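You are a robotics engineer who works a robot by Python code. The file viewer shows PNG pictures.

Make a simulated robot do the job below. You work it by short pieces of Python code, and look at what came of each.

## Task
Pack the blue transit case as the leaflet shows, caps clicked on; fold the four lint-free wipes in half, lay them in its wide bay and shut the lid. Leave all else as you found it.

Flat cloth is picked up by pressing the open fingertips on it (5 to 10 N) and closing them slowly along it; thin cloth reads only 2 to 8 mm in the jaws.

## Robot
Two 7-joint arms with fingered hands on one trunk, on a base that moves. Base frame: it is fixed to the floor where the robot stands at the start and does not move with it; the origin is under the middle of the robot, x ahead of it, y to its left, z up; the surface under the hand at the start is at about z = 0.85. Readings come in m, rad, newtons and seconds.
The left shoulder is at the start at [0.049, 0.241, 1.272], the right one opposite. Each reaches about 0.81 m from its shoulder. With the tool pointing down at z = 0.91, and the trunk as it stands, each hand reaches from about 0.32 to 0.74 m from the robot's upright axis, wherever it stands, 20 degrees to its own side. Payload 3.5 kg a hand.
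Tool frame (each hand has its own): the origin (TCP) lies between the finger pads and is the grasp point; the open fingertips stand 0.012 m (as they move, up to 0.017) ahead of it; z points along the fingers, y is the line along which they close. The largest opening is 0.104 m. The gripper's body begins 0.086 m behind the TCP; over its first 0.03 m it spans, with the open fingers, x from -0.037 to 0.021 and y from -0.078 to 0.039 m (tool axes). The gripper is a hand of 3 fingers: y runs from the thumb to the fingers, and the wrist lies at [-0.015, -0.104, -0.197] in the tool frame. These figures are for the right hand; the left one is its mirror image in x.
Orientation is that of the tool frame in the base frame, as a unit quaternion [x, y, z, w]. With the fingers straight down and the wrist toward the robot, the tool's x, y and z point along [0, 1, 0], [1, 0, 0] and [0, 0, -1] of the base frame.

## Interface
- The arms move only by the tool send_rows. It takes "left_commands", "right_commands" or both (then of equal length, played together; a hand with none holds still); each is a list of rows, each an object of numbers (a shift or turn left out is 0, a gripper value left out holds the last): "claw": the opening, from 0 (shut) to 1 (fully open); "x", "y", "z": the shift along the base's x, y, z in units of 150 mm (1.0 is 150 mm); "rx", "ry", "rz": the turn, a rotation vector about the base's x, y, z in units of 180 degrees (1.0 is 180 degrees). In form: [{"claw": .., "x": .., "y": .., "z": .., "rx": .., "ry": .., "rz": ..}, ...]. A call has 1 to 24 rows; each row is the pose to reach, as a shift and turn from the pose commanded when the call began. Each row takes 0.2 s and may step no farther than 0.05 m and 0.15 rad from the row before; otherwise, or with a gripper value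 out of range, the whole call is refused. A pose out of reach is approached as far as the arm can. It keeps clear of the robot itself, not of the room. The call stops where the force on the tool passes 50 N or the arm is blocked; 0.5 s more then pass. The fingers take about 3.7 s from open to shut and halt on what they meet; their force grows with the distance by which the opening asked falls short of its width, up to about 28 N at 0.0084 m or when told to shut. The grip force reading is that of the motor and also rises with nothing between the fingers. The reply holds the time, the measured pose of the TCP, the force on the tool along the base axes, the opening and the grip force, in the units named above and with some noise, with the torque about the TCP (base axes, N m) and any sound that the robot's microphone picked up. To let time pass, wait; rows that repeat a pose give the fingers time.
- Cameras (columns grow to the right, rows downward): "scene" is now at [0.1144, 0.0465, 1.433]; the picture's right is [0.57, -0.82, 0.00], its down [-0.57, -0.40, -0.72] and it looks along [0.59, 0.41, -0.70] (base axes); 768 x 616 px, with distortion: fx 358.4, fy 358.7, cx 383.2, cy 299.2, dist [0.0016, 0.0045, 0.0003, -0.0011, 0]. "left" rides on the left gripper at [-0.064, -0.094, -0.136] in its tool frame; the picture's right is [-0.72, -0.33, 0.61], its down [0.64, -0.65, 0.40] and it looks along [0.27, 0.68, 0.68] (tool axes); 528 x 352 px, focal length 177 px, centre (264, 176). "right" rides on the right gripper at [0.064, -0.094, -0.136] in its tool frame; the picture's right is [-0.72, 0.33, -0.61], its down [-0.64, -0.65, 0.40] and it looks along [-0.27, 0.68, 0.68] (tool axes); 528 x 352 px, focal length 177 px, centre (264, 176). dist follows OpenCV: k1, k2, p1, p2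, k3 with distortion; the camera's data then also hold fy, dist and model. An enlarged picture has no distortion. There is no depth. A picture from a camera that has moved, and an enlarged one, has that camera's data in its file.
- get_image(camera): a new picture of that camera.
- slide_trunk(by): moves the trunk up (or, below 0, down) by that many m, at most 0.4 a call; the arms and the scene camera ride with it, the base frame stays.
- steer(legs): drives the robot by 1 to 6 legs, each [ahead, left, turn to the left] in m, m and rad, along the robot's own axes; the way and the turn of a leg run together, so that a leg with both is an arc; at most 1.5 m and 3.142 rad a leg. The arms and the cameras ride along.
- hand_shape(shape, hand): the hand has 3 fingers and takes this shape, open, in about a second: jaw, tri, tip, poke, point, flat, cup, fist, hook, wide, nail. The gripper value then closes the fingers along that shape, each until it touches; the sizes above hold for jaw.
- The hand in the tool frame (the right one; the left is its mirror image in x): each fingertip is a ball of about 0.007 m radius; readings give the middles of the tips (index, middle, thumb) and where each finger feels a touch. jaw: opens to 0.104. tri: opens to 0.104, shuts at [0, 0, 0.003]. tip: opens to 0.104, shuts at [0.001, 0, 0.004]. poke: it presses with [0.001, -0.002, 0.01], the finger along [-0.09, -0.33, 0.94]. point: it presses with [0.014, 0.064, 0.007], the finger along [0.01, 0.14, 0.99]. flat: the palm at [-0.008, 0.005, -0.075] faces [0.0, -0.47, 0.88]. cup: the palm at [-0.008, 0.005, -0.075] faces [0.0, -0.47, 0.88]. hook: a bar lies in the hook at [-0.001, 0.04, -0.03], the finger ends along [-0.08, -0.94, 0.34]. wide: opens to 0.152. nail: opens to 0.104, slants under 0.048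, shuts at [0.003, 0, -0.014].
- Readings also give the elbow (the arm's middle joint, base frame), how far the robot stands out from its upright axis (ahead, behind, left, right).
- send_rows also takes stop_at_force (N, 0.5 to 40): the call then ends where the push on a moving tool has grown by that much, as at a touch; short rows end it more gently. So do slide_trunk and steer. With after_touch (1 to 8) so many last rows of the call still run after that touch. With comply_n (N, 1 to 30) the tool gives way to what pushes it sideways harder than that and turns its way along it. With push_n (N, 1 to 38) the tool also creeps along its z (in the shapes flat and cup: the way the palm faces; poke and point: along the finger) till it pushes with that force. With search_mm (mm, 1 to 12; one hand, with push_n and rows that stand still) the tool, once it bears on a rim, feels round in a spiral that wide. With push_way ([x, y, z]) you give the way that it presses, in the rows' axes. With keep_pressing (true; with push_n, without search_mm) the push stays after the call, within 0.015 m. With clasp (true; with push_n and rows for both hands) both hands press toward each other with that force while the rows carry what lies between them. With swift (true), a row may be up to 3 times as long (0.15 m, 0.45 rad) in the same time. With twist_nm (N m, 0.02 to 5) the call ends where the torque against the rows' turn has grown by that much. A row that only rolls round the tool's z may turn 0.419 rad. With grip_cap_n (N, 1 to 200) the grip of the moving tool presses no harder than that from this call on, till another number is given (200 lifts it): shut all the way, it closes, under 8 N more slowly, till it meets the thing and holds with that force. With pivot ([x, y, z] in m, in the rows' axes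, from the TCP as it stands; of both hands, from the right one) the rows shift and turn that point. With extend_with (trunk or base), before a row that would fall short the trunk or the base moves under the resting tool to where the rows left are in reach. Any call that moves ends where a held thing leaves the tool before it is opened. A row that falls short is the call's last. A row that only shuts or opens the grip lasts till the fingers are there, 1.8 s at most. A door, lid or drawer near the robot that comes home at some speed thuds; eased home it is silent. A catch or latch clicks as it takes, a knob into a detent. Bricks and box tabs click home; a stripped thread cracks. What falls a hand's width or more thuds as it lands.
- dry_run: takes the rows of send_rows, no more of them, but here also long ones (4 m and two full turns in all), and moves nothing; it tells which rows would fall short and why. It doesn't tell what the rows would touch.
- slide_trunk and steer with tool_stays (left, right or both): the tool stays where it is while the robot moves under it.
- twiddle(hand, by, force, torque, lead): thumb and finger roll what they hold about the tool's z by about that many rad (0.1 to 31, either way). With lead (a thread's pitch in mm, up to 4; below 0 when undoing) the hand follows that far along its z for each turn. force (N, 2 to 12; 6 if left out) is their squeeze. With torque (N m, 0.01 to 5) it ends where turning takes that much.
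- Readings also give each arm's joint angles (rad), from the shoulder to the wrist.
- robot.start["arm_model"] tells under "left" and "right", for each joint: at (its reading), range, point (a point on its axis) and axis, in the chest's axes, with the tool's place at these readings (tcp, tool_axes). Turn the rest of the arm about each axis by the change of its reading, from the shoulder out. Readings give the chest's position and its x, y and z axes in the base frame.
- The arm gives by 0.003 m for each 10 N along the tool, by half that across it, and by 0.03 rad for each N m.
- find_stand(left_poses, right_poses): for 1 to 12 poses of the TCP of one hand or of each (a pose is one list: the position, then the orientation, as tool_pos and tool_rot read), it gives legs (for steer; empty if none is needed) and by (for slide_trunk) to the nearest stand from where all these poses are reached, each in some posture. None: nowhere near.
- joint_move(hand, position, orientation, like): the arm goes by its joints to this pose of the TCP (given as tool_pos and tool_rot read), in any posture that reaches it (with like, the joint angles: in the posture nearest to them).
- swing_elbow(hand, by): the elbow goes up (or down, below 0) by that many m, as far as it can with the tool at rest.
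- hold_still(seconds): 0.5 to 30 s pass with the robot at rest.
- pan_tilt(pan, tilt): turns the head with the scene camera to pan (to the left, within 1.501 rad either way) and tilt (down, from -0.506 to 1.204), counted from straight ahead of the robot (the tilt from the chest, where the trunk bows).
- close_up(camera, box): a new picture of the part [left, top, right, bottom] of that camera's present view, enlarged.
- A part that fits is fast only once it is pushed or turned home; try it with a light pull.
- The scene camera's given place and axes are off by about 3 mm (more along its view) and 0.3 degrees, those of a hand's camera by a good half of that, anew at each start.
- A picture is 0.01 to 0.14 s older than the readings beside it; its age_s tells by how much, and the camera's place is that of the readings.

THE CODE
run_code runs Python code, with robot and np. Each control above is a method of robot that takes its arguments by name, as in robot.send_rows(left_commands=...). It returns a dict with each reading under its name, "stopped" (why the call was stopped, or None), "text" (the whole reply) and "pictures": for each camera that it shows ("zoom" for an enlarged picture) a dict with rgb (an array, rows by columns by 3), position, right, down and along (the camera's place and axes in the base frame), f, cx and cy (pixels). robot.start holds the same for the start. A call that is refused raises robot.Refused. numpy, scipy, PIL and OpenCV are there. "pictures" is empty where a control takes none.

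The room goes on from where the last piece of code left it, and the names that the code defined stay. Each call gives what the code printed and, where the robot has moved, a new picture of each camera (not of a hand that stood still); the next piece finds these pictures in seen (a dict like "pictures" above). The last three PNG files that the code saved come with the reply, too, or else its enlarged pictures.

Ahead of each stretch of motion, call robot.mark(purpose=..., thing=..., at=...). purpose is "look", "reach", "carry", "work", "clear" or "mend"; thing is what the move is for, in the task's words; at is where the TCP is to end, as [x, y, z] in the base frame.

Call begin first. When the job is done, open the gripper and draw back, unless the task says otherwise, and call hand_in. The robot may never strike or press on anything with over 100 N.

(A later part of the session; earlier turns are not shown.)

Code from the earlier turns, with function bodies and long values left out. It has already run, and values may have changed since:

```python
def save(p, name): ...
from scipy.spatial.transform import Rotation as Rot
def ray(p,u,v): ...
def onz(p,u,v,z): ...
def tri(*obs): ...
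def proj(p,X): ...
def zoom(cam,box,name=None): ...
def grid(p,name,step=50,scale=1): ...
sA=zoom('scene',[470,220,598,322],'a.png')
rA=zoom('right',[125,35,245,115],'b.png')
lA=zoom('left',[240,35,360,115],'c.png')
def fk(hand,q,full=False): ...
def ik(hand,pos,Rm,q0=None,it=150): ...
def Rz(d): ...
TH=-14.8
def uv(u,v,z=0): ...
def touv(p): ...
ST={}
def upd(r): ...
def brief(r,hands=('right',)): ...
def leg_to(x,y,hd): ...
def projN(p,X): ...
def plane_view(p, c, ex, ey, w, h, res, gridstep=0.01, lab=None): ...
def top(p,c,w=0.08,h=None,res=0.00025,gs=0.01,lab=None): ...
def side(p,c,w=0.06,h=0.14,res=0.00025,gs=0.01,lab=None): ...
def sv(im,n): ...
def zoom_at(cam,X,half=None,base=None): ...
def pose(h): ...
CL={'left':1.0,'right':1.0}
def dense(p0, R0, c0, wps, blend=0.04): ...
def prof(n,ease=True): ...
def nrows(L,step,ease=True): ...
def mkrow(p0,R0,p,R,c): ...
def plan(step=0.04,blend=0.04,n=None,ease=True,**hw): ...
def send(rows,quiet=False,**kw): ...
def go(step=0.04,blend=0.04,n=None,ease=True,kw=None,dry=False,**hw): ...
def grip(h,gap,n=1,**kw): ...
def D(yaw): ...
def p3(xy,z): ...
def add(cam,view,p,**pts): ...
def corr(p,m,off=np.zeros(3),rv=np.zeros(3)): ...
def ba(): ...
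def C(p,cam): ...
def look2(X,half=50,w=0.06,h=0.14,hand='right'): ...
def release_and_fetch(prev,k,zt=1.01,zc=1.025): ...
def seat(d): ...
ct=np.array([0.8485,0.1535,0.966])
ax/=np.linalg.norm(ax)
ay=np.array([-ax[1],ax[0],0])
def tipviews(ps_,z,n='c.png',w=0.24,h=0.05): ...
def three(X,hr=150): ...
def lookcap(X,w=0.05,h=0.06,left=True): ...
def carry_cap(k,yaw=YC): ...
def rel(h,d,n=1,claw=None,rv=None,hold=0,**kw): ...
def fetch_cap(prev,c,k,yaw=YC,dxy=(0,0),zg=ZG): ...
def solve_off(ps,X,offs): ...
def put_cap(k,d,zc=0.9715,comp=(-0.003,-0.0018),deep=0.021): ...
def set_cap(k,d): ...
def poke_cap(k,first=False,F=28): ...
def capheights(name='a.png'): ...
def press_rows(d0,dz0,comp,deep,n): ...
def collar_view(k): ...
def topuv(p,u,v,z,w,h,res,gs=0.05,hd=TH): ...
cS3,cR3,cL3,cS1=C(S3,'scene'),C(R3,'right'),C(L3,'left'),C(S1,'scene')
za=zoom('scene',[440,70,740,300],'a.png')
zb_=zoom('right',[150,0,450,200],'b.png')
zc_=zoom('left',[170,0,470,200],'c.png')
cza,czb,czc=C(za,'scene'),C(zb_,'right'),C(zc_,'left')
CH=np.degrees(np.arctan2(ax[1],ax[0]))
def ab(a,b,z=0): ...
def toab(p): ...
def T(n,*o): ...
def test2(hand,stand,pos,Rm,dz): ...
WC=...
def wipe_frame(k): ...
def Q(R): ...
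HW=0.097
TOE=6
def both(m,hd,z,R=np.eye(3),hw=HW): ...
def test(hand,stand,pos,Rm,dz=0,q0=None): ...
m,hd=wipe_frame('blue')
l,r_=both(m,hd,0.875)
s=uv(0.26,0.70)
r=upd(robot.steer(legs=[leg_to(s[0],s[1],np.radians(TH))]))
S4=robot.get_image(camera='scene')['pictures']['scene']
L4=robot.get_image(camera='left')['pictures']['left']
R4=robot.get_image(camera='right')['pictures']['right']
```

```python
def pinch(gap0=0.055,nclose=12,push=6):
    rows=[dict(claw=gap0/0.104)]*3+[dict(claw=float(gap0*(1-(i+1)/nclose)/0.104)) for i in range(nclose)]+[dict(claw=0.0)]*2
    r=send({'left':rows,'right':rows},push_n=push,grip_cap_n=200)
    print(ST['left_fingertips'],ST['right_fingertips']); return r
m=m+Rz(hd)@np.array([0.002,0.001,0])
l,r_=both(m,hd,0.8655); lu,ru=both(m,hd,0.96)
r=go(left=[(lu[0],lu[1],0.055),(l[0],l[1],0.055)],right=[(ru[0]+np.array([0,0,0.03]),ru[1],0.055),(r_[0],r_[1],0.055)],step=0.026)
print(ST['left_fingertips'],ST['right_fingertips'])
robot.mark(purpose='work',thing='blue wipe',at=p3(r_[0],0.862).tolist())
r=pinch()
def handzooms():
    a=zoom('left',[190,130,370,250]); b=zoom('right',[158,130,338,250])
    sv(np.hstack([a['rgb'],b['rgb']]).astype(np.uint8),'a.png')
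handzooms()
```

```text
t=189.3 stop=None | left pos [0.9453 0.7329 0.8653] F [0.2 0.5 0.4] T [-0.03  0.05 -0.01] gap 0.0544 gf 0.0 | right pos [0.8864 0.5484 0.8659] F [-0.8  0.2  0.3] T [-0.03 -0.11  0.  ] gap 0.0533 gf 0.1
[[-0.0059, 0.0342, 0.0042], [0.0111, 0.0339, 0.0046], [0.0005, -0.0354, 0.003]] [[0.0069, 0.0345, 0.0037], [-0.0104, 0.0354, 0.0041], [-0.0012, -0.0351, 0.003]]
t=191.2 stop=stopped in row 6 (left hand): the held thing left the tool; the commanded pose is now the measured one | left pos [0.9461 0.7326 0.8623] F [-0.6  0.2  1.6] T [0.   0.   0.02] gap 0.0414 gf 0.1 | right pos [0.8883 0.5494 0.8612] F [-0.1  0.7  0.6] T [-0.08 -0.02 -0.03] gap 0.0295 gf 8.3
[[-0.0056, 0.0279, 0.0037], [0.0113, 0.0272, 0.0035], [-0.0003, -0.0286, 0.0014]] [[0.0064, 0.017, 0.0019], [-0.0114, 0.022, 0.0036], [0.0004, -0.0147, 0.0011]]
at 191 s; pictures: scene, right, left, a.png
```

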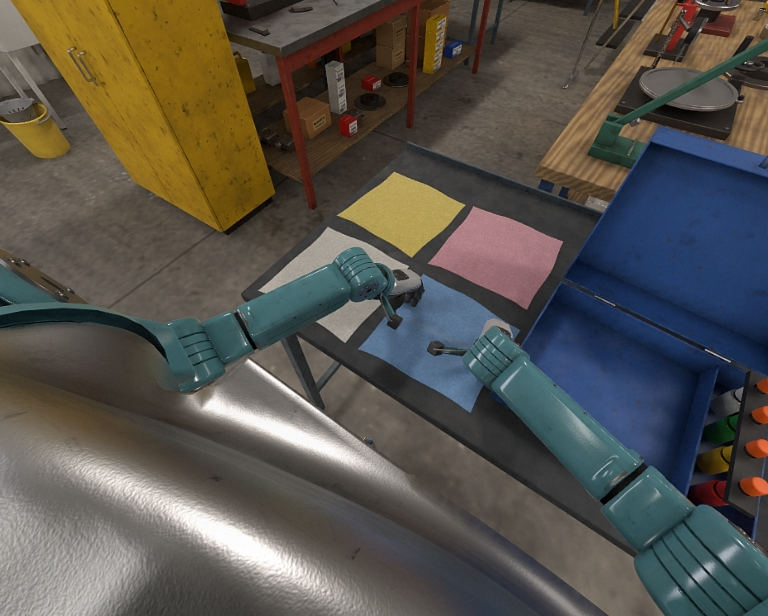

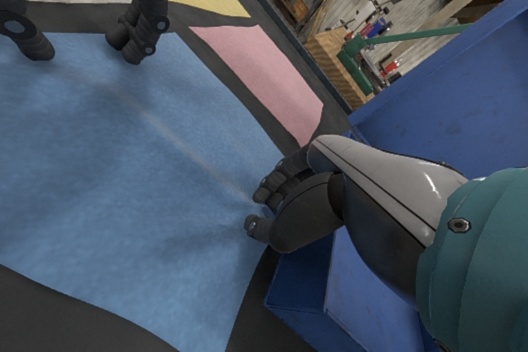

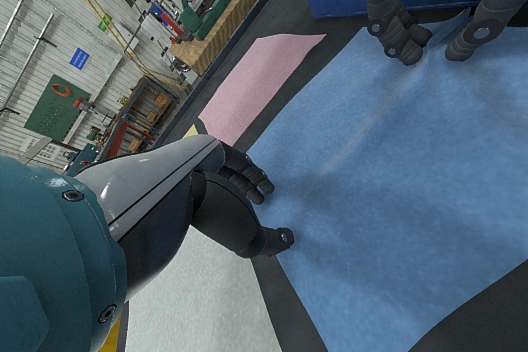

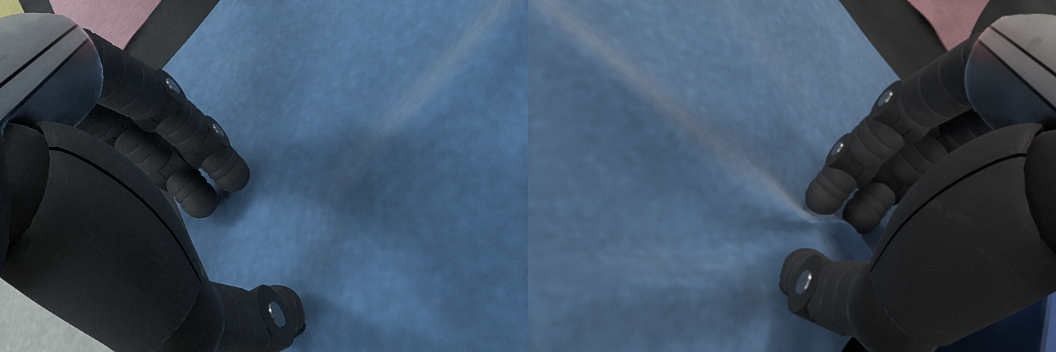

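```python
def pinch2(gl,gr,nclose=10,push=7,pre=3):
    mk=lambda g:[dict(claw=g/0.104)]*pre+[dict(claw=float(g*(1-(i+1)/nclose)/0.104)) for i in range(nclose)]+[dict(claw=0.0)]*2
    r=send({'left':mk(gl),'right':mk(gr)},push_n=push)
    print(ST['left_fingertips'],ST['right_fingertips']); return r
r=pinch2(0.0414,0.0295)
handzooms()
```

```text
t=196.0 stop=stopped in row 8 (left hand): the held thing left the tool; the commanded pose is now the measured one | left pos [0.949  0.7318 0.8623] F [-0.4  0.3  4.9] T [-0.01 -0.07 -0.01] gap 0.0194 gf 0.1 | right pos [0.889  0.5497 0.8611] F [0.2 0.8 0.4] T [-0.09 -0.08 -0.03] gap 0.0140 gf 4.4 | left_touch: [None, None, [-0.0041, -0.0199, 0.012]]
[[-0.0061, 0.0167, 0.0031], [0.0112, 0.015, 0.0044], [0.0001, -0.0173, 0.0029]] [[0.0059, 0.0104, 0.0019], [-0.0105, 0.0129, 0.0031], [0.001, -0.0077, 0.0012]]
at 196 s; pictures: scene, right, left, a.png
```

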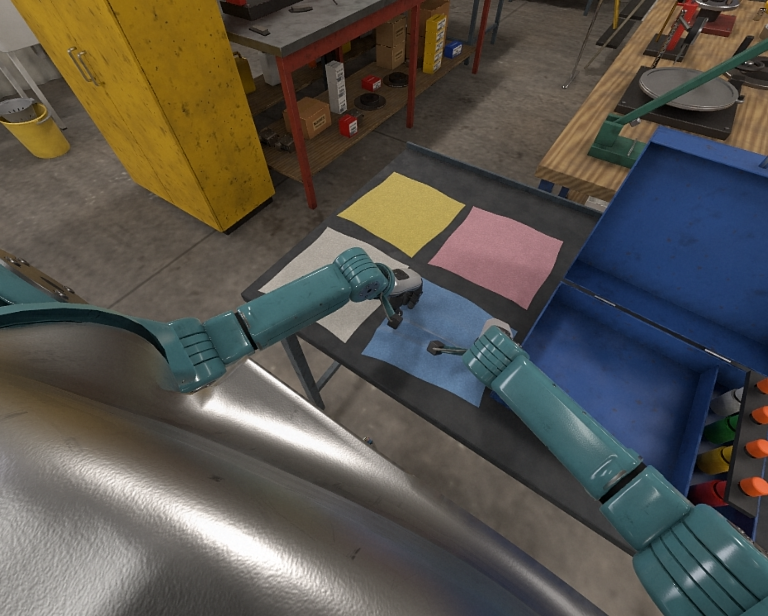

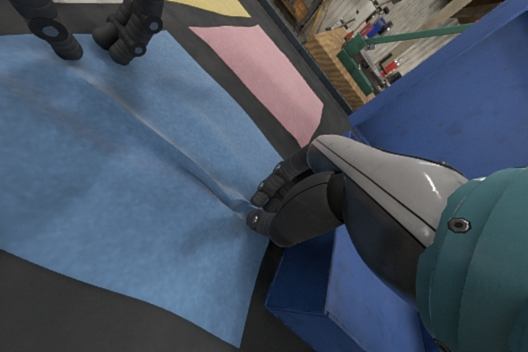

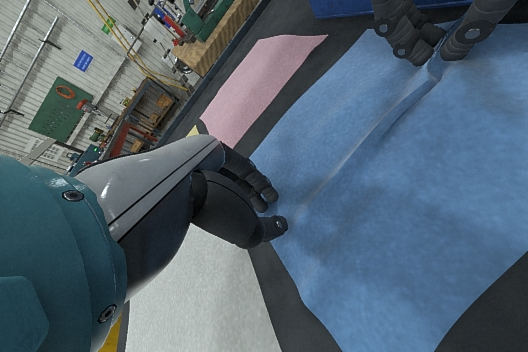

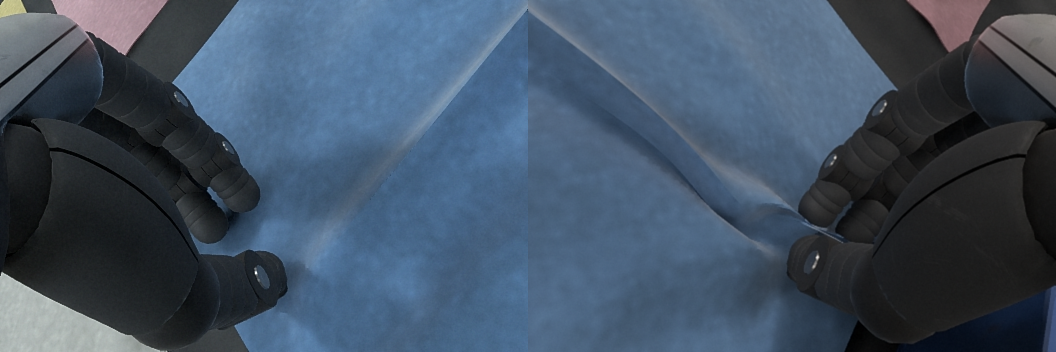

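```python
def wview(m,hd,z=0.851,w=0.34,name='a.png',cams=('scene','right','left')):
    ims=[]
    for c in cams:
        p=robot.get_image(camera=c)['pictures'][c]
        if c=='scene': p=zoom_at('scene',p3(m,z),half=170,base=p)
        ims.append(plane_view(C(p,c),p3(m,z),Rz(hd)@[0,-1,0],Rz(hd)@[1,0,0],w,w,w/380,0.025))
    sv(np.hstack(ims),name)
wview(m,hd)
a=zoom('left',[380,0,528,100]); b=zoom('right',[20,0,168,100]); sv(np.hstack([a['rgb'],b['rgb']]).astype(np.uint8),'b.png')
for h in('left','right'):
    p,Rr=pose(h); print(h,Rr[:,2],Rr[:,1])
```

```text
left [ 0.0166 -0.0035 -0.9999] [ 0.914  -0.4055  0.0166]
right [ 0.0084 -0.0008 -1.    ] [ 0.9806 -0.1957  0.0084]
at 196 s; pictures: a.png, b.png
```

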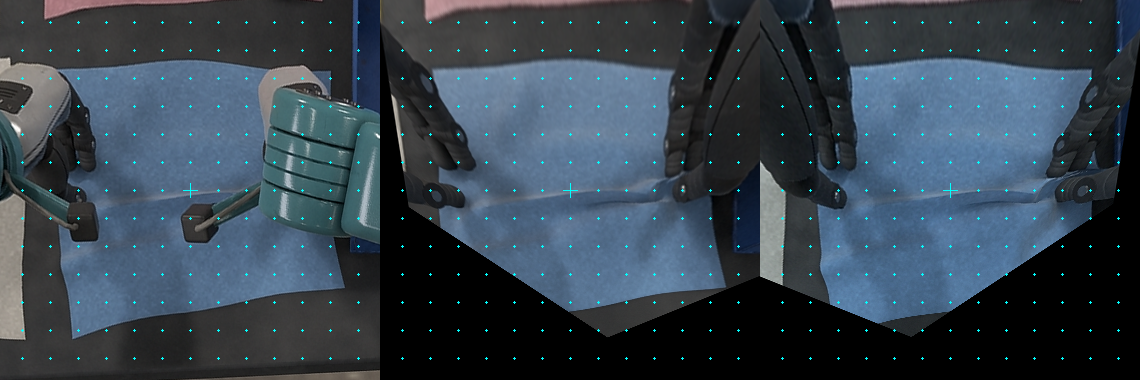

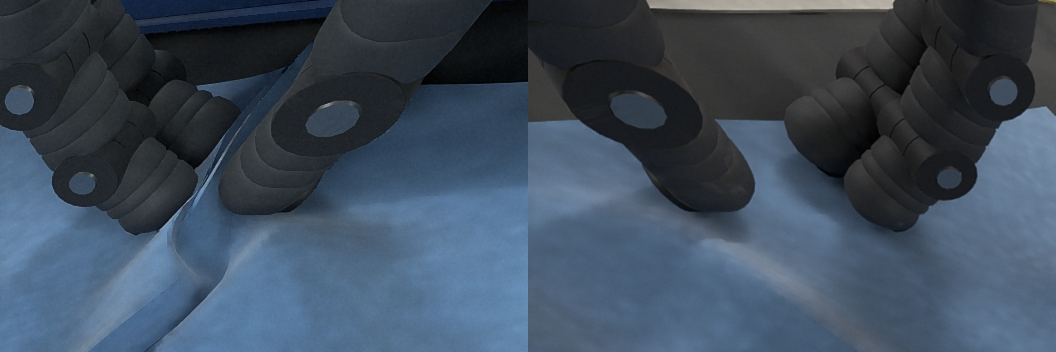

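```python
robot.mark(purpose='mend',thing='blue wipe',at=p3(l[0],0.862).tolist())
pl,Rl=pose('left'); tl=p3(l[0],0.865)+Rz(hd)@np.array([-0.015,-0.003,0])
CL['left']=0.02/0.104; CL['right']=0.0
rowsL=plan(step=0.006,blend=0.004,n=10,left=[(p3(pl,0.873),l[1],0.03),(p3(tl,0.873),None,0.062),(tl,None,0.062)])['left']
for x in rowsL[2:]: x['claw']=0.062/0.104
r=send({'left':rowsL,'right':[dict(claw=0.0)]*len(rowsL)})
print(ST['left_fingertips'],ST['right_fingertips'])
r=send({'left':[dict(claw=0.062/0.104)]*4},push_n=6); print(ST['left_fingertips'])
a=zoom('left',[380,0,528,100]); b=zoom('right',[0,0,168,112]); sv(np.hstack([a['rgb'],b['rgb']]).astype(np.uint8),'b.png')
```

```text
t=198.5 stop=None | left pos [0.9295 0.7353 0.8629] F [0.4 0.1 1.7] T [0.04 0.06 0.  ] gap 0.0619 gf 0.1 | right pos [0.8897 0.5502 0.8619] F [-0.7  0.8  2.7] T [-0.1  -0.15 -0.04] gap 0.0047 gf 27.6
[[-0.0059, 0.0381, 0.0043], [0.011, 0.0378, 0.0038], [0.0006, -0.0398, 0.0022]] [[0.0045, 0.008, 0.0025], [-0.011, 0.0088, 0.0032], [-0.0011, -0.0054, 0.0009]]
t=199.6 stop=None | left pos [0.9301 0.7351 0.8623] F [-0.5  0.3  6.3] T [ 0.03 -0.07  0.03] gap 0.0619 gf 0.0
[[-0.0059, 0.0381, 0.0043], [0.0114, 0.0366, 0.0048], [0.0006, -0.0398, 0.0022]]
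at 200 s; pictures: scene, right, left, b.png
```

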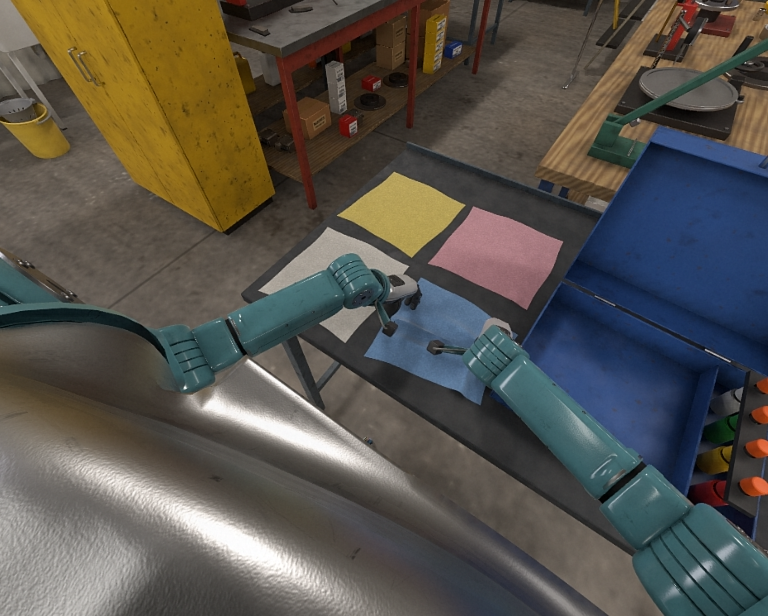

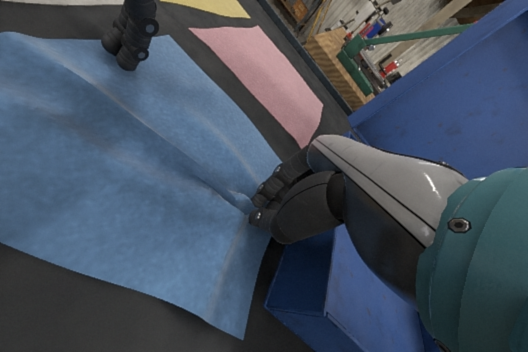

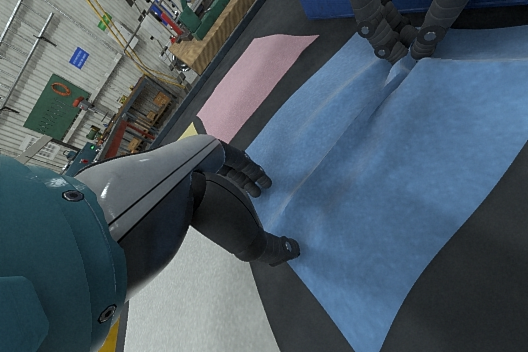

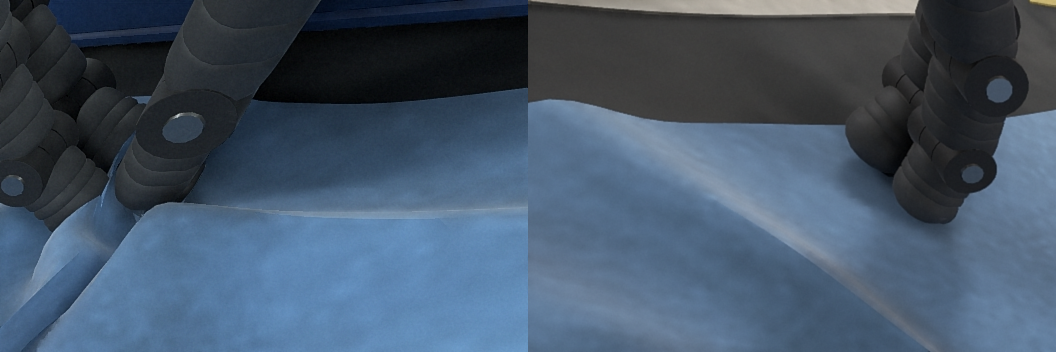

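```python
robot.mark(purpose='work',thing='blue wipe',at=p3(tl,0.862).tolist())
rows=[dict(claw=float(0.062*(1-(i+1)/11)/0.104)) for i in range(11)]+[dict(claw=0.0)]*3
r=send({'left':rows},push_n=6); print(ST['left_fingertips'])
wview(m,hd)
a=zoom('left',[190,130,370,250]); b=zoom('right',[0,0,168,112]); sv(np.hstack([a['rgb'],b['rgb']]).astype(np.uint8),'b.png')
```

```text
t=205.4 stop=None | left pos [0.9298 0.735  0.8613] F [-0.2  0.3  7.4] T [0.05 0.02 0.  ] gap 0.0086 gf 27.8
[[-0.002, 0.0101, 0.0036], [0.0107, 0.0107, 0.0035], [-0.0001, -0.0044, -0.0003]]
at 205 s; pictures: scene, left, a.png, b.png
```

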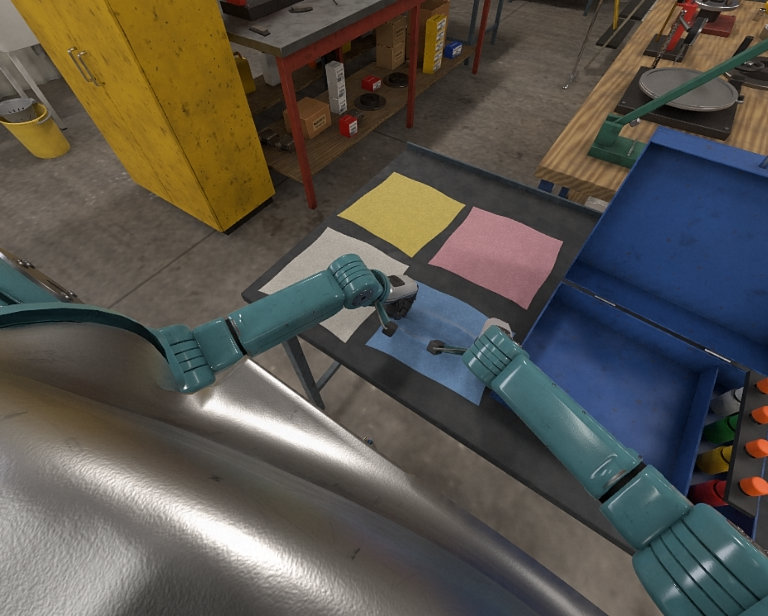

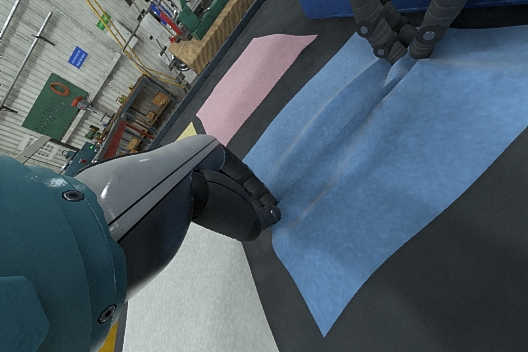

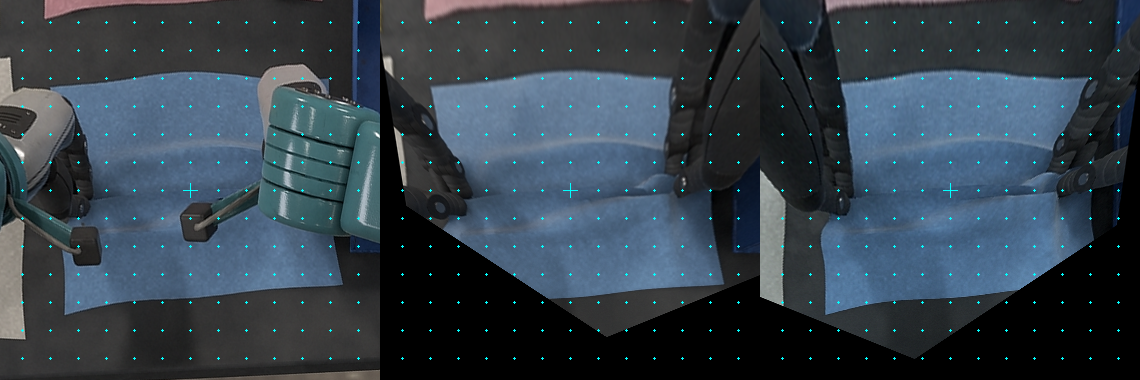

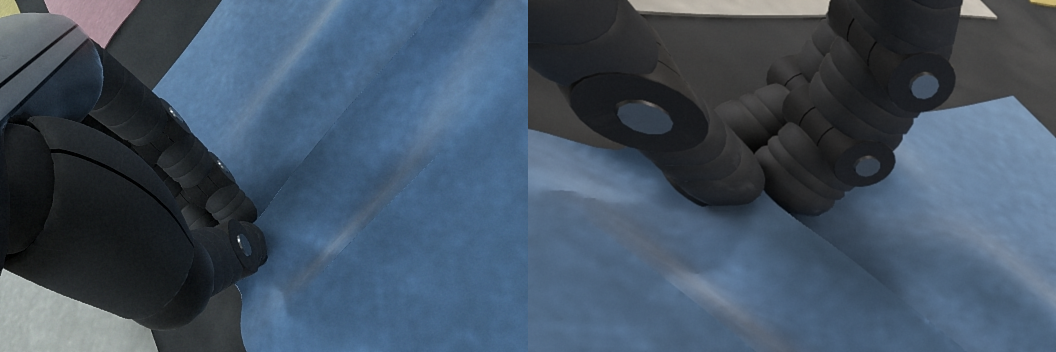

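```python
pl,Rl=pose('left'); pr_,Rr=pose('right'); print(np.linalg.norm(pl-pr_))
mid=(pl+pr_)/2; hw=np.linalg.norm((pl-pr_)[:2])/2
l,r_=both(mid,CH,1.055,hw=hw)
robot.mark(purpose='work',thing='blue wipe (fold in half)',at=r_[0].tolist())
CL['left']=CL['right']=0
r=go(left=[(p3(pl,0.90),),(l[0],l[1])],right=[(p3(pr_,0.90),),(r_[0],r_[1])],step=0.018)
save(zoom_at('scene',p3(mid,0.98),half=130),'a.png')
```

```text
0.1890251041528611
t=208.5 stop=None | left pos [0.939  0.7329 1.0526] F [ 0.3 -0.2  0. ] T [-0.01  0.03  0.  ] gap 0.0014 gf 27.8 | right pos [0.8804 0.5525 1.0537] F [-0.2  0.4  0.1] T [-0.03 -0.03 -0.01] gap 0.0047 gf 27.6
at 209 s; pictures: scene, right, left, a.png
```

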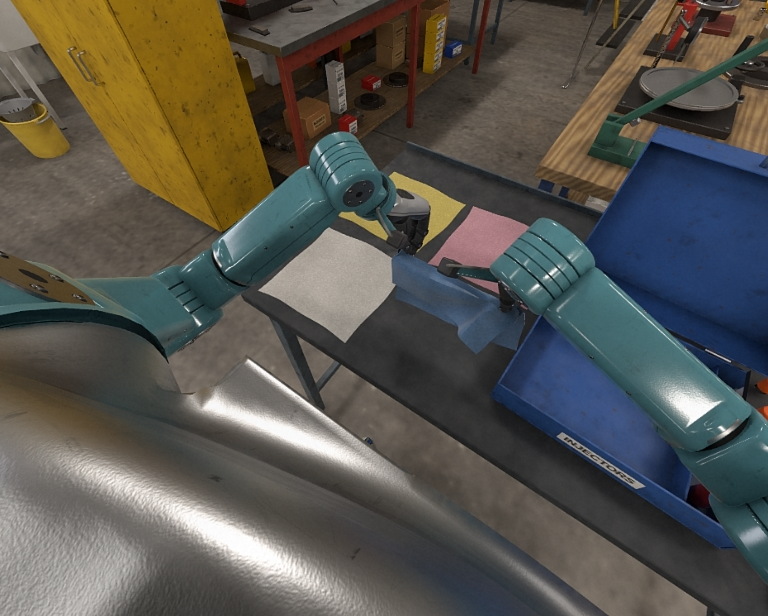

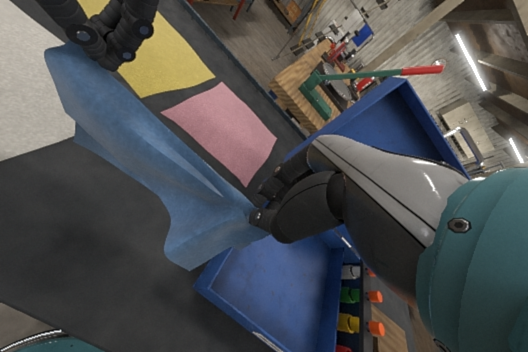

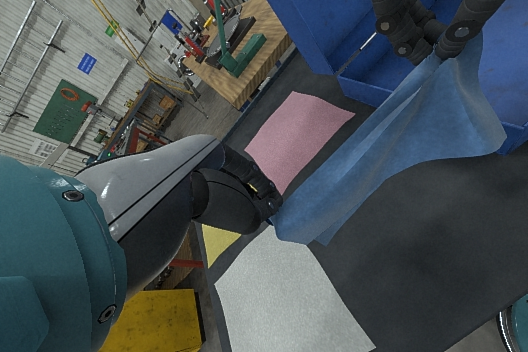

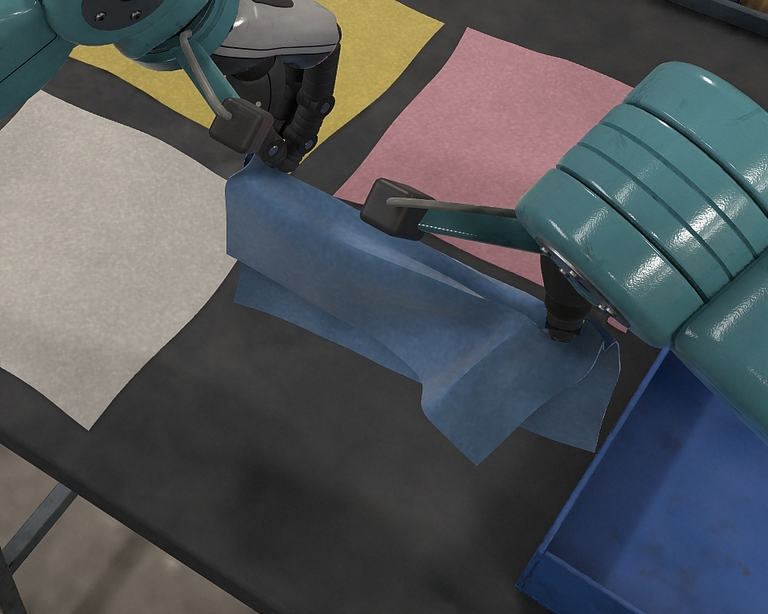

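```python
zs=zoom_at('scene',p3(mid,0.98),half=130); czs=C(zs,'scene')
zr=zoom('right',[20,20,320,280],'b.png'); zl=zoom('left',[250,10,528,260],'c.png')
czr,czl=C(zr,'right'),C(zl,'left'); print(zr['rgb'].shape,zl['rgb'].shape)
sv(np.vstack([plane_view(p,p3(mid,0.98),-ay,[0,0,1],0.34,0.2,0.0006,0.025) for p in (czs,czr,czl)]),'a.png')
```

```text
(352, 528, 3) (352, 528, 3)
at 209 s; pictures: b.png, c.png, a.png
```

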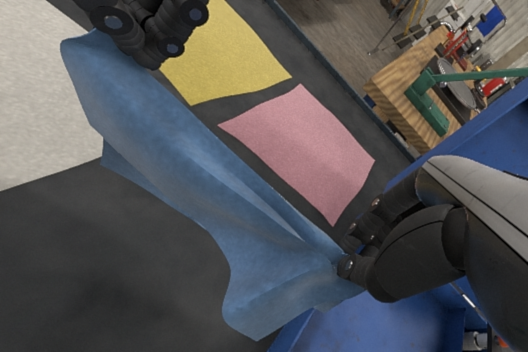

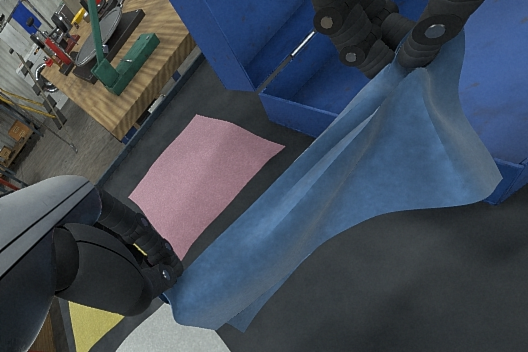

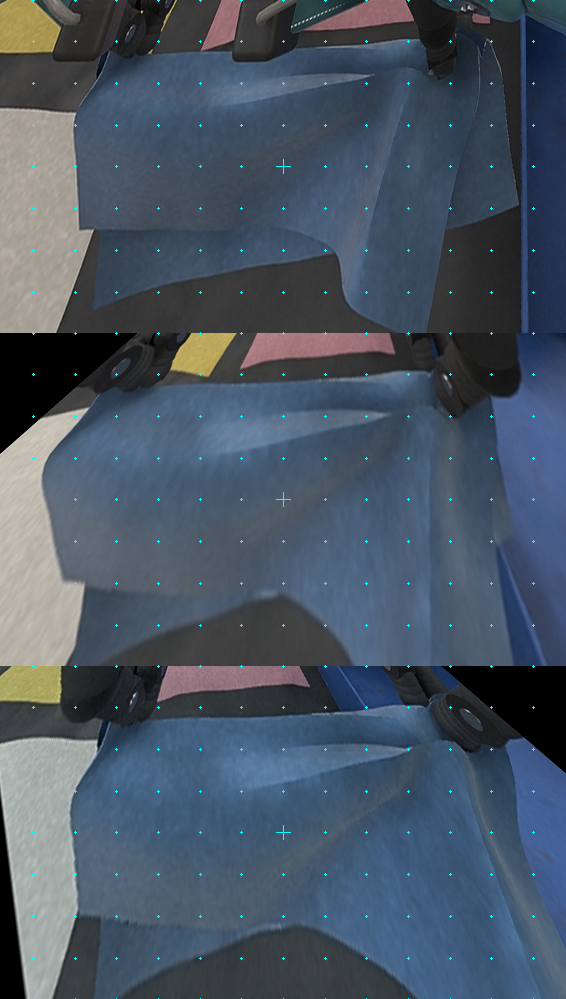

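```python
nl=T('near-left',(czs,227,253),(czr,90,124),(czl,216,330))
fl=T('far-left',(czs,234,301),(czr,101,165),(czl,244,332))
nr=T('near-right',(czs,477,465),(czr,256,341),(czl,501,177))
print(toab(pose('left')[0]),toab(pose('right')[0]))
for a in (0.67,0.69,0.71):
    o,d=ray(czs,594,452); s_=(a-toab(o)[0])/toab(d)[0]; print('far-right',toab(o+s_*d))
```

```text
near-left [0.9363 0.7549 0.957 ] ab [0.6506 1.0115 0.957 ] uv [0.7124 0.969  0.957 ] [0.0007, 0.0007, 0.0007]
far-left [0.928  0.7457 0.9172] ab [0.6456 1.0002 0.9172] uv [0.7067 0.958  0.9172] [0.0014, 0.0005, 0.001]
near-right [0.8255 0.5719 0.9755] ab [0.6031 0.803  0.9755] uv [0.652  0.7638 0.9755] [0.0003, 0.0006, 0.0004]
[0.6601 0.9915 1.0526] [0.6614 0.8018 1.0537]
far-right [0.67   0.7556 0.9456]
far-right [0.69   0.7556 0.9156]
far-right [0.71   0.7556 0.8855]
at 209 s; pictures: none, as the robot has not moved
```

```python
def both_path(pts,hw,hd=None,gap=None):
    Lw=[];Rw=[]
    for q in pts:
        a,b,z=q[:3]; tilt=q[3] if len(q)>3 else 0
        l,r_=both(ab(a,b),CH if hd is None else hd,z,R=Rot.from_euler('y',tilt,degrees=True).as_matrix(),hw=hw)
        Lw.append((l[0],l[1],gap)); Rw.append((r_[0],r_[1],gap))
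    return dict(left=Lw,right=Rw)
hw=0.0955
P1=both_path([(0.675,0.605,1.06),(0.68,0.605,1.0)],hw)
P2=both_path([(0.735,0.605,0.95),(0.79,0.605,0.90),(0.825,0.605,0.875),(0.84,0.605,0.871)],hw)
Pall={h:P1[h]+P2[h] for h in P1}
go(step=0.04,dry=True,**Pall)
robot.mark(purpose='carry',thing='blue wipe',at=P2['right'][-1][0].tolist())
r=go(step=0.028,blend=0.03,**P1)
save(zoom_at('scene',ab(0.72,0.6,0.92),half=150),'a.png')
```

```text
16 rows: left hand would fall short: row 15, 16 (row 15: the arm is stretched; short by 0.03 m and 0.0 rad; the last pose is in reach with the trunk moved by -0.2 m; with extend_with the robot looks for a place from which the rows are in reach)
left fingertips at the last pose, as now bent (base frame): [[1.022, 0.389, 0.867], [1.026, 0.407, 0.869], [1.022, 0.396, 0.873]]
right fingertips at the last pose, as now bent (base frame): [[0.967, 0.223, 0.868], [0.964, 0.205, 0.868], [0.952, 0.219, 0.87]]
t=212.6 stop=None | left pos [0.8667 0.4502 0.9994] F [-0.1 -0.2  0.3] T [-0.02  0.04  0.01] gap 0.0014 gf 28.3 | right pos [0.8055 0.2692 0.9997] F [-0.7  0.7  0.7] T [-0.04 -0.06  0.  ] gap 0.0047 gf 28.7
at 213 s; pictures: scene, right, left, a.png
```

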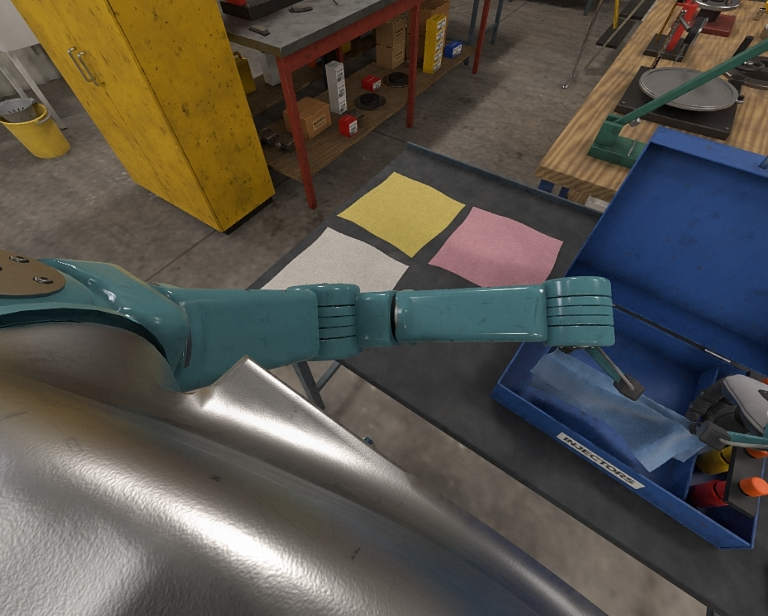

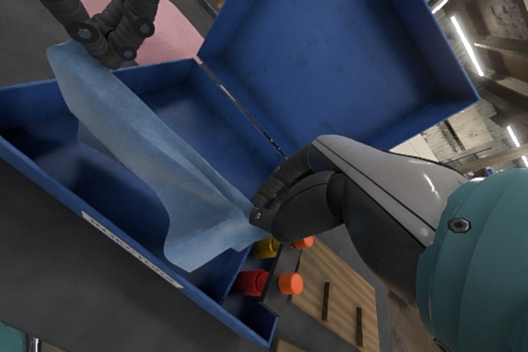

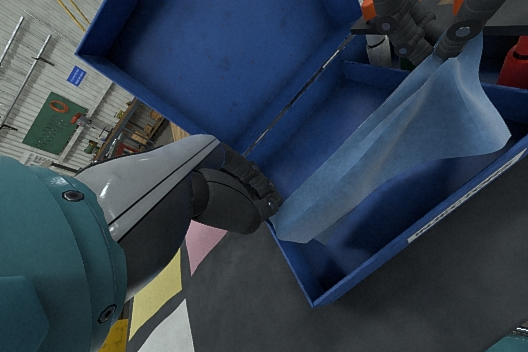

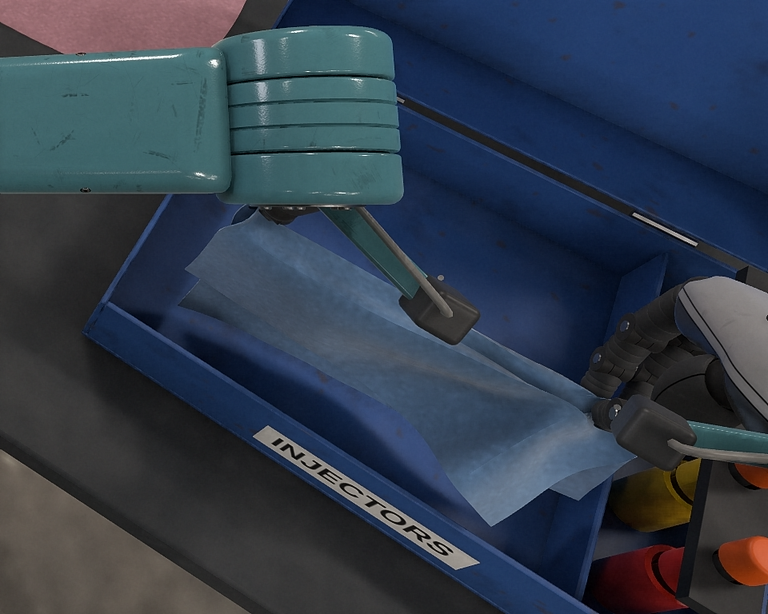

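```python
r=upd(robot.slide_trunk(by=-0.11,tool_stays='both')); brief(r,('left','right')); print(r['chest position'],r['chest axes'],r['stands out'],r['left_joint angles'],r['right_joint angles'])
P2=both_path([(0.735,0.605,0.95),(0.79,0.605,0.90),(0.825,0.605,0.875),(0.84,0.605,0.871)],hw)
x=go(step=0.018,dry=True,**P2)
if 'every row' in x['text']:
    r=go(step=0.018,blend=0.02,**P2)
    save(zoom_at('scene',ab(0.76,0.6,0.87),half=150),'a.png')
    wview(ab(0.757,0.598),CH,z=0.86,name='b.png')
```

```text
t=215.2 stop=None | left pos [0.8666 0.4503 1.0003] F [ 0.3 -0.4  0.1] T [-0.01  0.06  0.  ] gap 0.0014 gf 27.9 | right pos [0.8055 0.2691 1.0006] F [-0.3  0.5  0.5] T [-0.02 -0.04  0.01] gap 0.0047 gf 28.3
[0.4614, 0.5991, 1.2474] [[0.9614, -0.2577, -0.0967], [0.2589, 0.9659, 0.0], [0.0934, -0.0251, 0.9953]] [0.51, 0.24, 0.3, 0.55] [0.92, 0.009, -0.956, 1.833, 0.223, -1.841, 0.888] [0.887, 0.969, -0.843, 2.269, 0.719, -1.513, 0.986]
13 rows: every row is in reach
left fingertips at the last pose, as now bent (base frame): [[1.022, 0.39, 0.867], [1.026, 0.408, 0.868], [1.022, 0.396, 0.873]]
right fingertips at the last pose, as now bent (base frame): [[0.967, 0.223, 0.867], [0.964, 0.205, 0.867], [0.953, 0.219, 0.869]]
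t=218.4 stop=None | left pos [1.0177 0.3995 0.8735] F [-0.8 -0.3  4.5] T [-0.01  0.    0.03] gap 0.0011 gf 27.8 | right pos [0.9576 0.2195 0.8706] F [-0.9  0.8  0.5] T [-0.06 -0.11 -0.03] gap 0.0047 gf 28.7
at 218 s; pictures: scene, right, left, a.png, b.png
```

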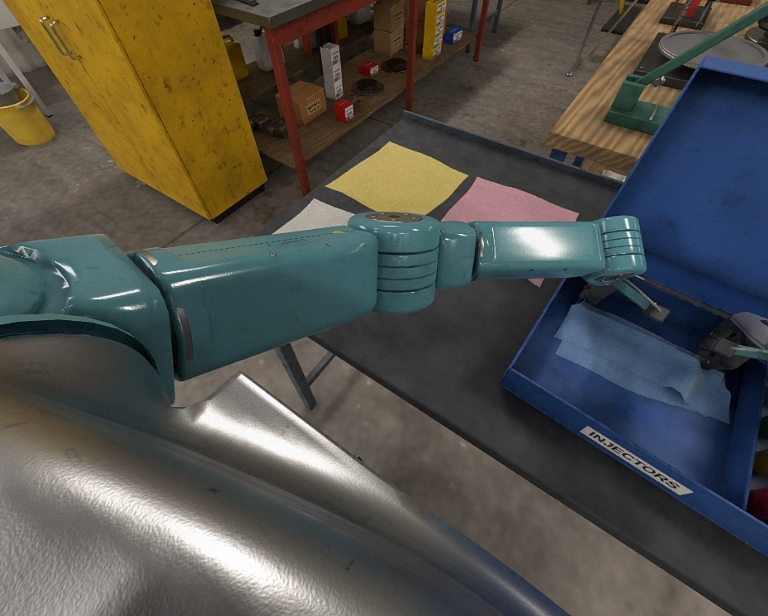

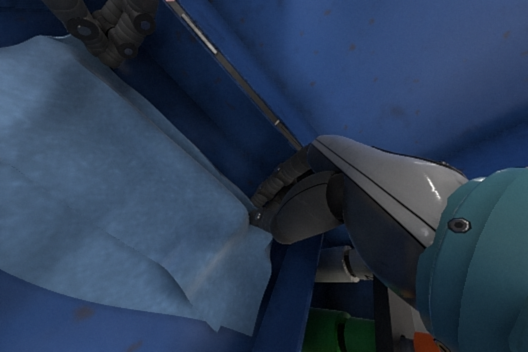

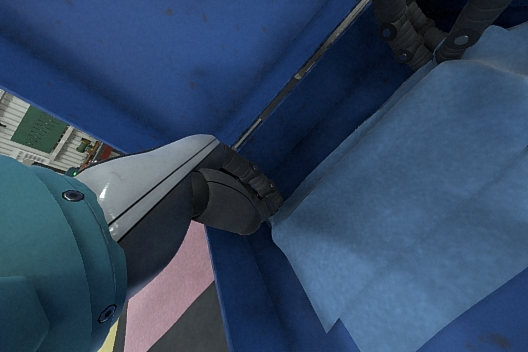

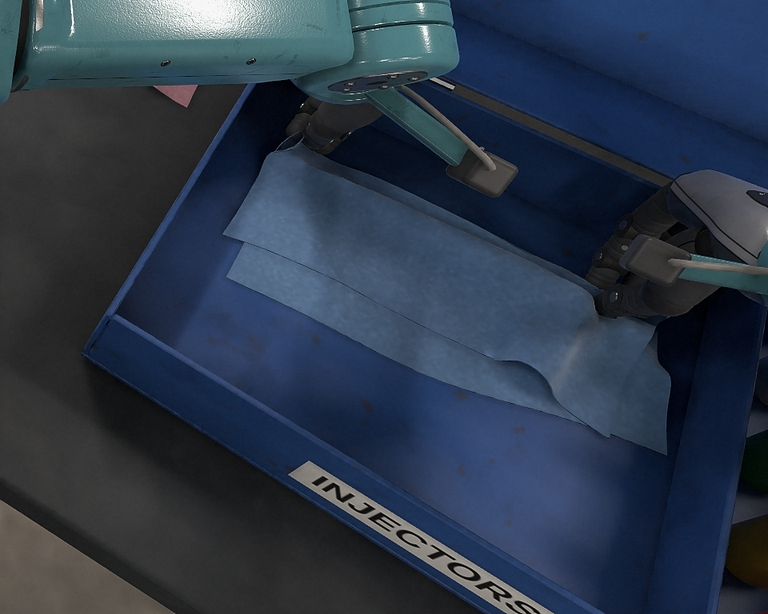

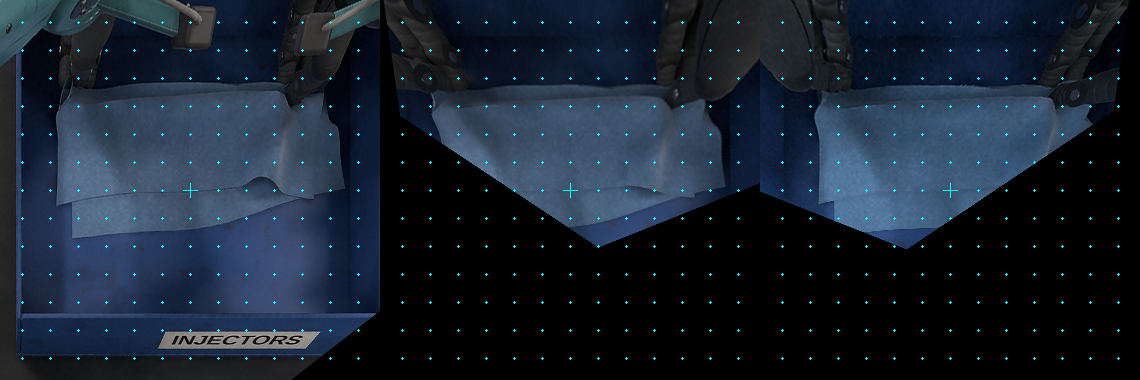

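```python
robot.mark(purpose='clear',thing='blue wipe',at=ab(0.76,0.51,1.0).tolist())
P3=both_path([(0.83,0.605,0.874)],hw,gap=0.04)
r=go(step=0.01,n=7,ease=False,**P3)
P4=both_path([(0.825,0.605,0.93),(0.76,0.62,1.01)],hw,gap=0.055)
r=go(step=0.025,**P4)
save(zoom_at('scene',ab(0.76,0.6,0.87),half=150),'a.png')
wview(ab(0.757,0.598),CH,z=0.86,name='b.png')
```

```text
t=220.4 stop=None | left pos [1.0087 0.4042 0.871 ] F [ 0.1 -0.1 -0.2] T [ 0.02 -0.02  0.02] gap 0.0392 gf 0.0 | right pos [0.9489 0.2214 0.8737] F [-0.6  0.6  0.2] T [-0.08 -0.07 -0.05] gap 0.0374 gf 0.1
t=222.5 stop=None | left pos [0.947  0.4395 1.0099] F [-0.2 -0.7 -0.7] T [ 0.08 -0.08  0.06] gap 0.0547 gf 0.0 | right pos [0.8862 0.2579 1.0096] F [ 0.5 -0.4  0.4] T [0.05 0.08 0.03] gap 0.0533 gf 0.1
at 223 s; pictures: scene, right, left, a.png, b.png
```

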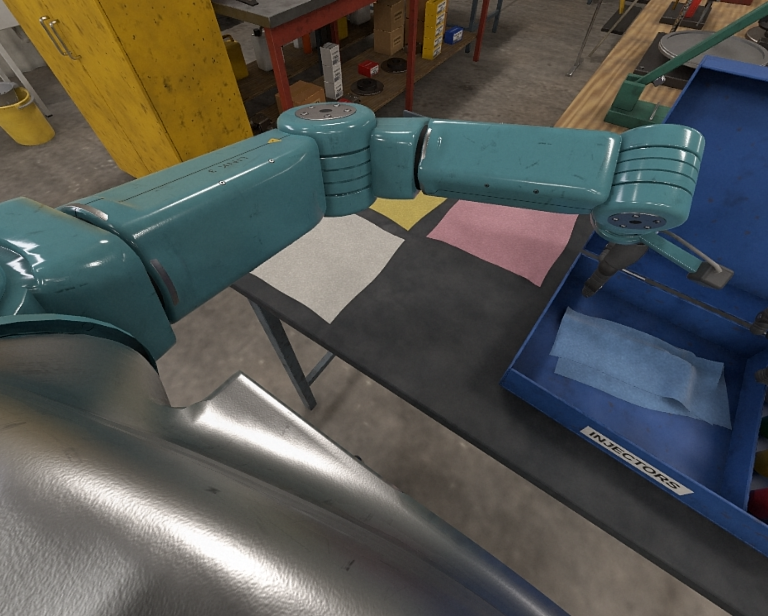

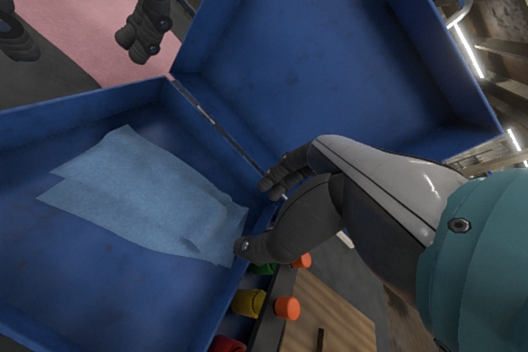

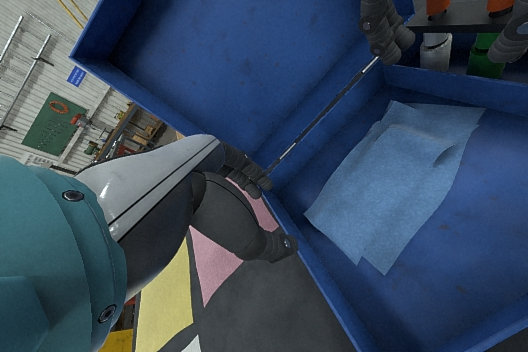

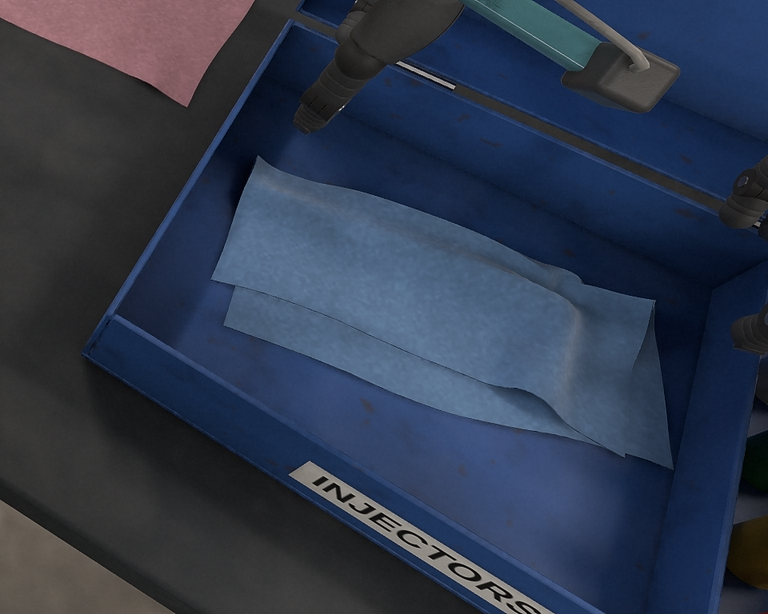

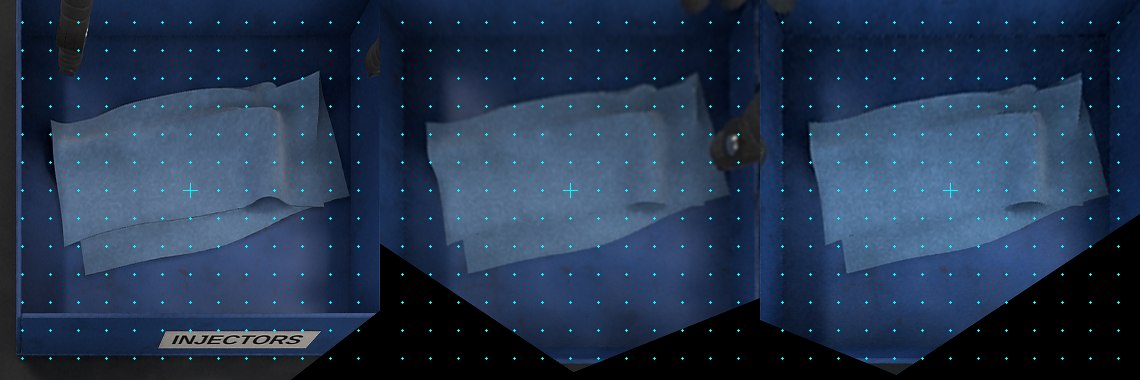

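```python
cS4=C(S4,'scene'); print('cabinet',touv(onz(cS4,226,233,0)),touv(onz(cS4,273,195,0)),touv(onz(cS4,130,175,0)))
print([toab(pose(h)[0]) for h in ('left','right')],touv(list(ST['robot x, y, heading'][:2])+[0]))
for nm,su,sv_,pts in (('white',0.23,1.06,[(wipe_frame('white')[0],0.86),(wipe_frame('white')[0],1.05)]),('bay',0.23,0.62,[(ab(.86,.6),1.05),(ab(.86,.6),0.98),(ab(.70,.6),0.885),(ab(.70,.6),1.0),(ab(.67,.6),1.05)])):
    s=uv(su,sv_); st=(s[0],s[1],TH)
    for c,z in pts:
        l,r_=both(c,CH,z); a=test('right',st,*r_,-0.027); b=test('left',st,*l,-0.027); print(nm,z,a[1:3],b[1:3])
```

```text
cabinet [1.1132 2.4086 0.    ] [1.5276 2.4277 0.    ] [1.1312 3.3987 0.    ]
[array([0.7602, 0.7156, 1.0099]), array([0.7597, 0.5241, 1.0096])] [0.2554 0.6954 0.    ]
white 0.86 (0.0, 0.52) (0.0, 0.65)
white 1.05 (0.0, 0.56) (0.0, 0.43)
bay 1.05 (0.0, 0.61) (0.0, 0.43)
bay 0.98 (0.0, 0.7) (0.0, 0.41)
bay 0.885 (0.0, 0.61) (0.0, 0.58)
bay 1.0 (0.0, 0.46) (0.0, 0.52)
bay 1.05 (0.0, 0.32) (0.0, 0.55)
at 223 s; pictures: none, as the robot has not moved
```

```python
m,hd=wipe_frame('white'); l,r_=both(m,hd,0.862)
robot.mark(purpose='reach',thing='white wipe',at=r_[0].tolist())
s=uv(0.23,1.08)
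r=upd(robot.steer(legs=[leg_to(s[0],s[1],np.radians(TH))])); brief(r,('left','right')); print(r['robot x, y, heading'],s)
r=upd(robot.pan_tilt(pan=0.0,tilt=0.8))
wview(m,hd)
```

```text
t=225.2 stop=None | left pos [1.02   0.8167 1.0099] F [ 0.4 -0.2  0.3] T [0.04 0.06 0.01] gap 0.0547 gf 0.0 | right pos [0.9603 0.6351 1.0101] F [-1.  0.  0.] T [ 0.   -0.16  0.01] gap 0.0533 gf 0.0
[0.4989, 0.9824, -0.258] [0.4983 0.9854 0.    ]
at 227 s; pictures: scene, right, left, a.png
```

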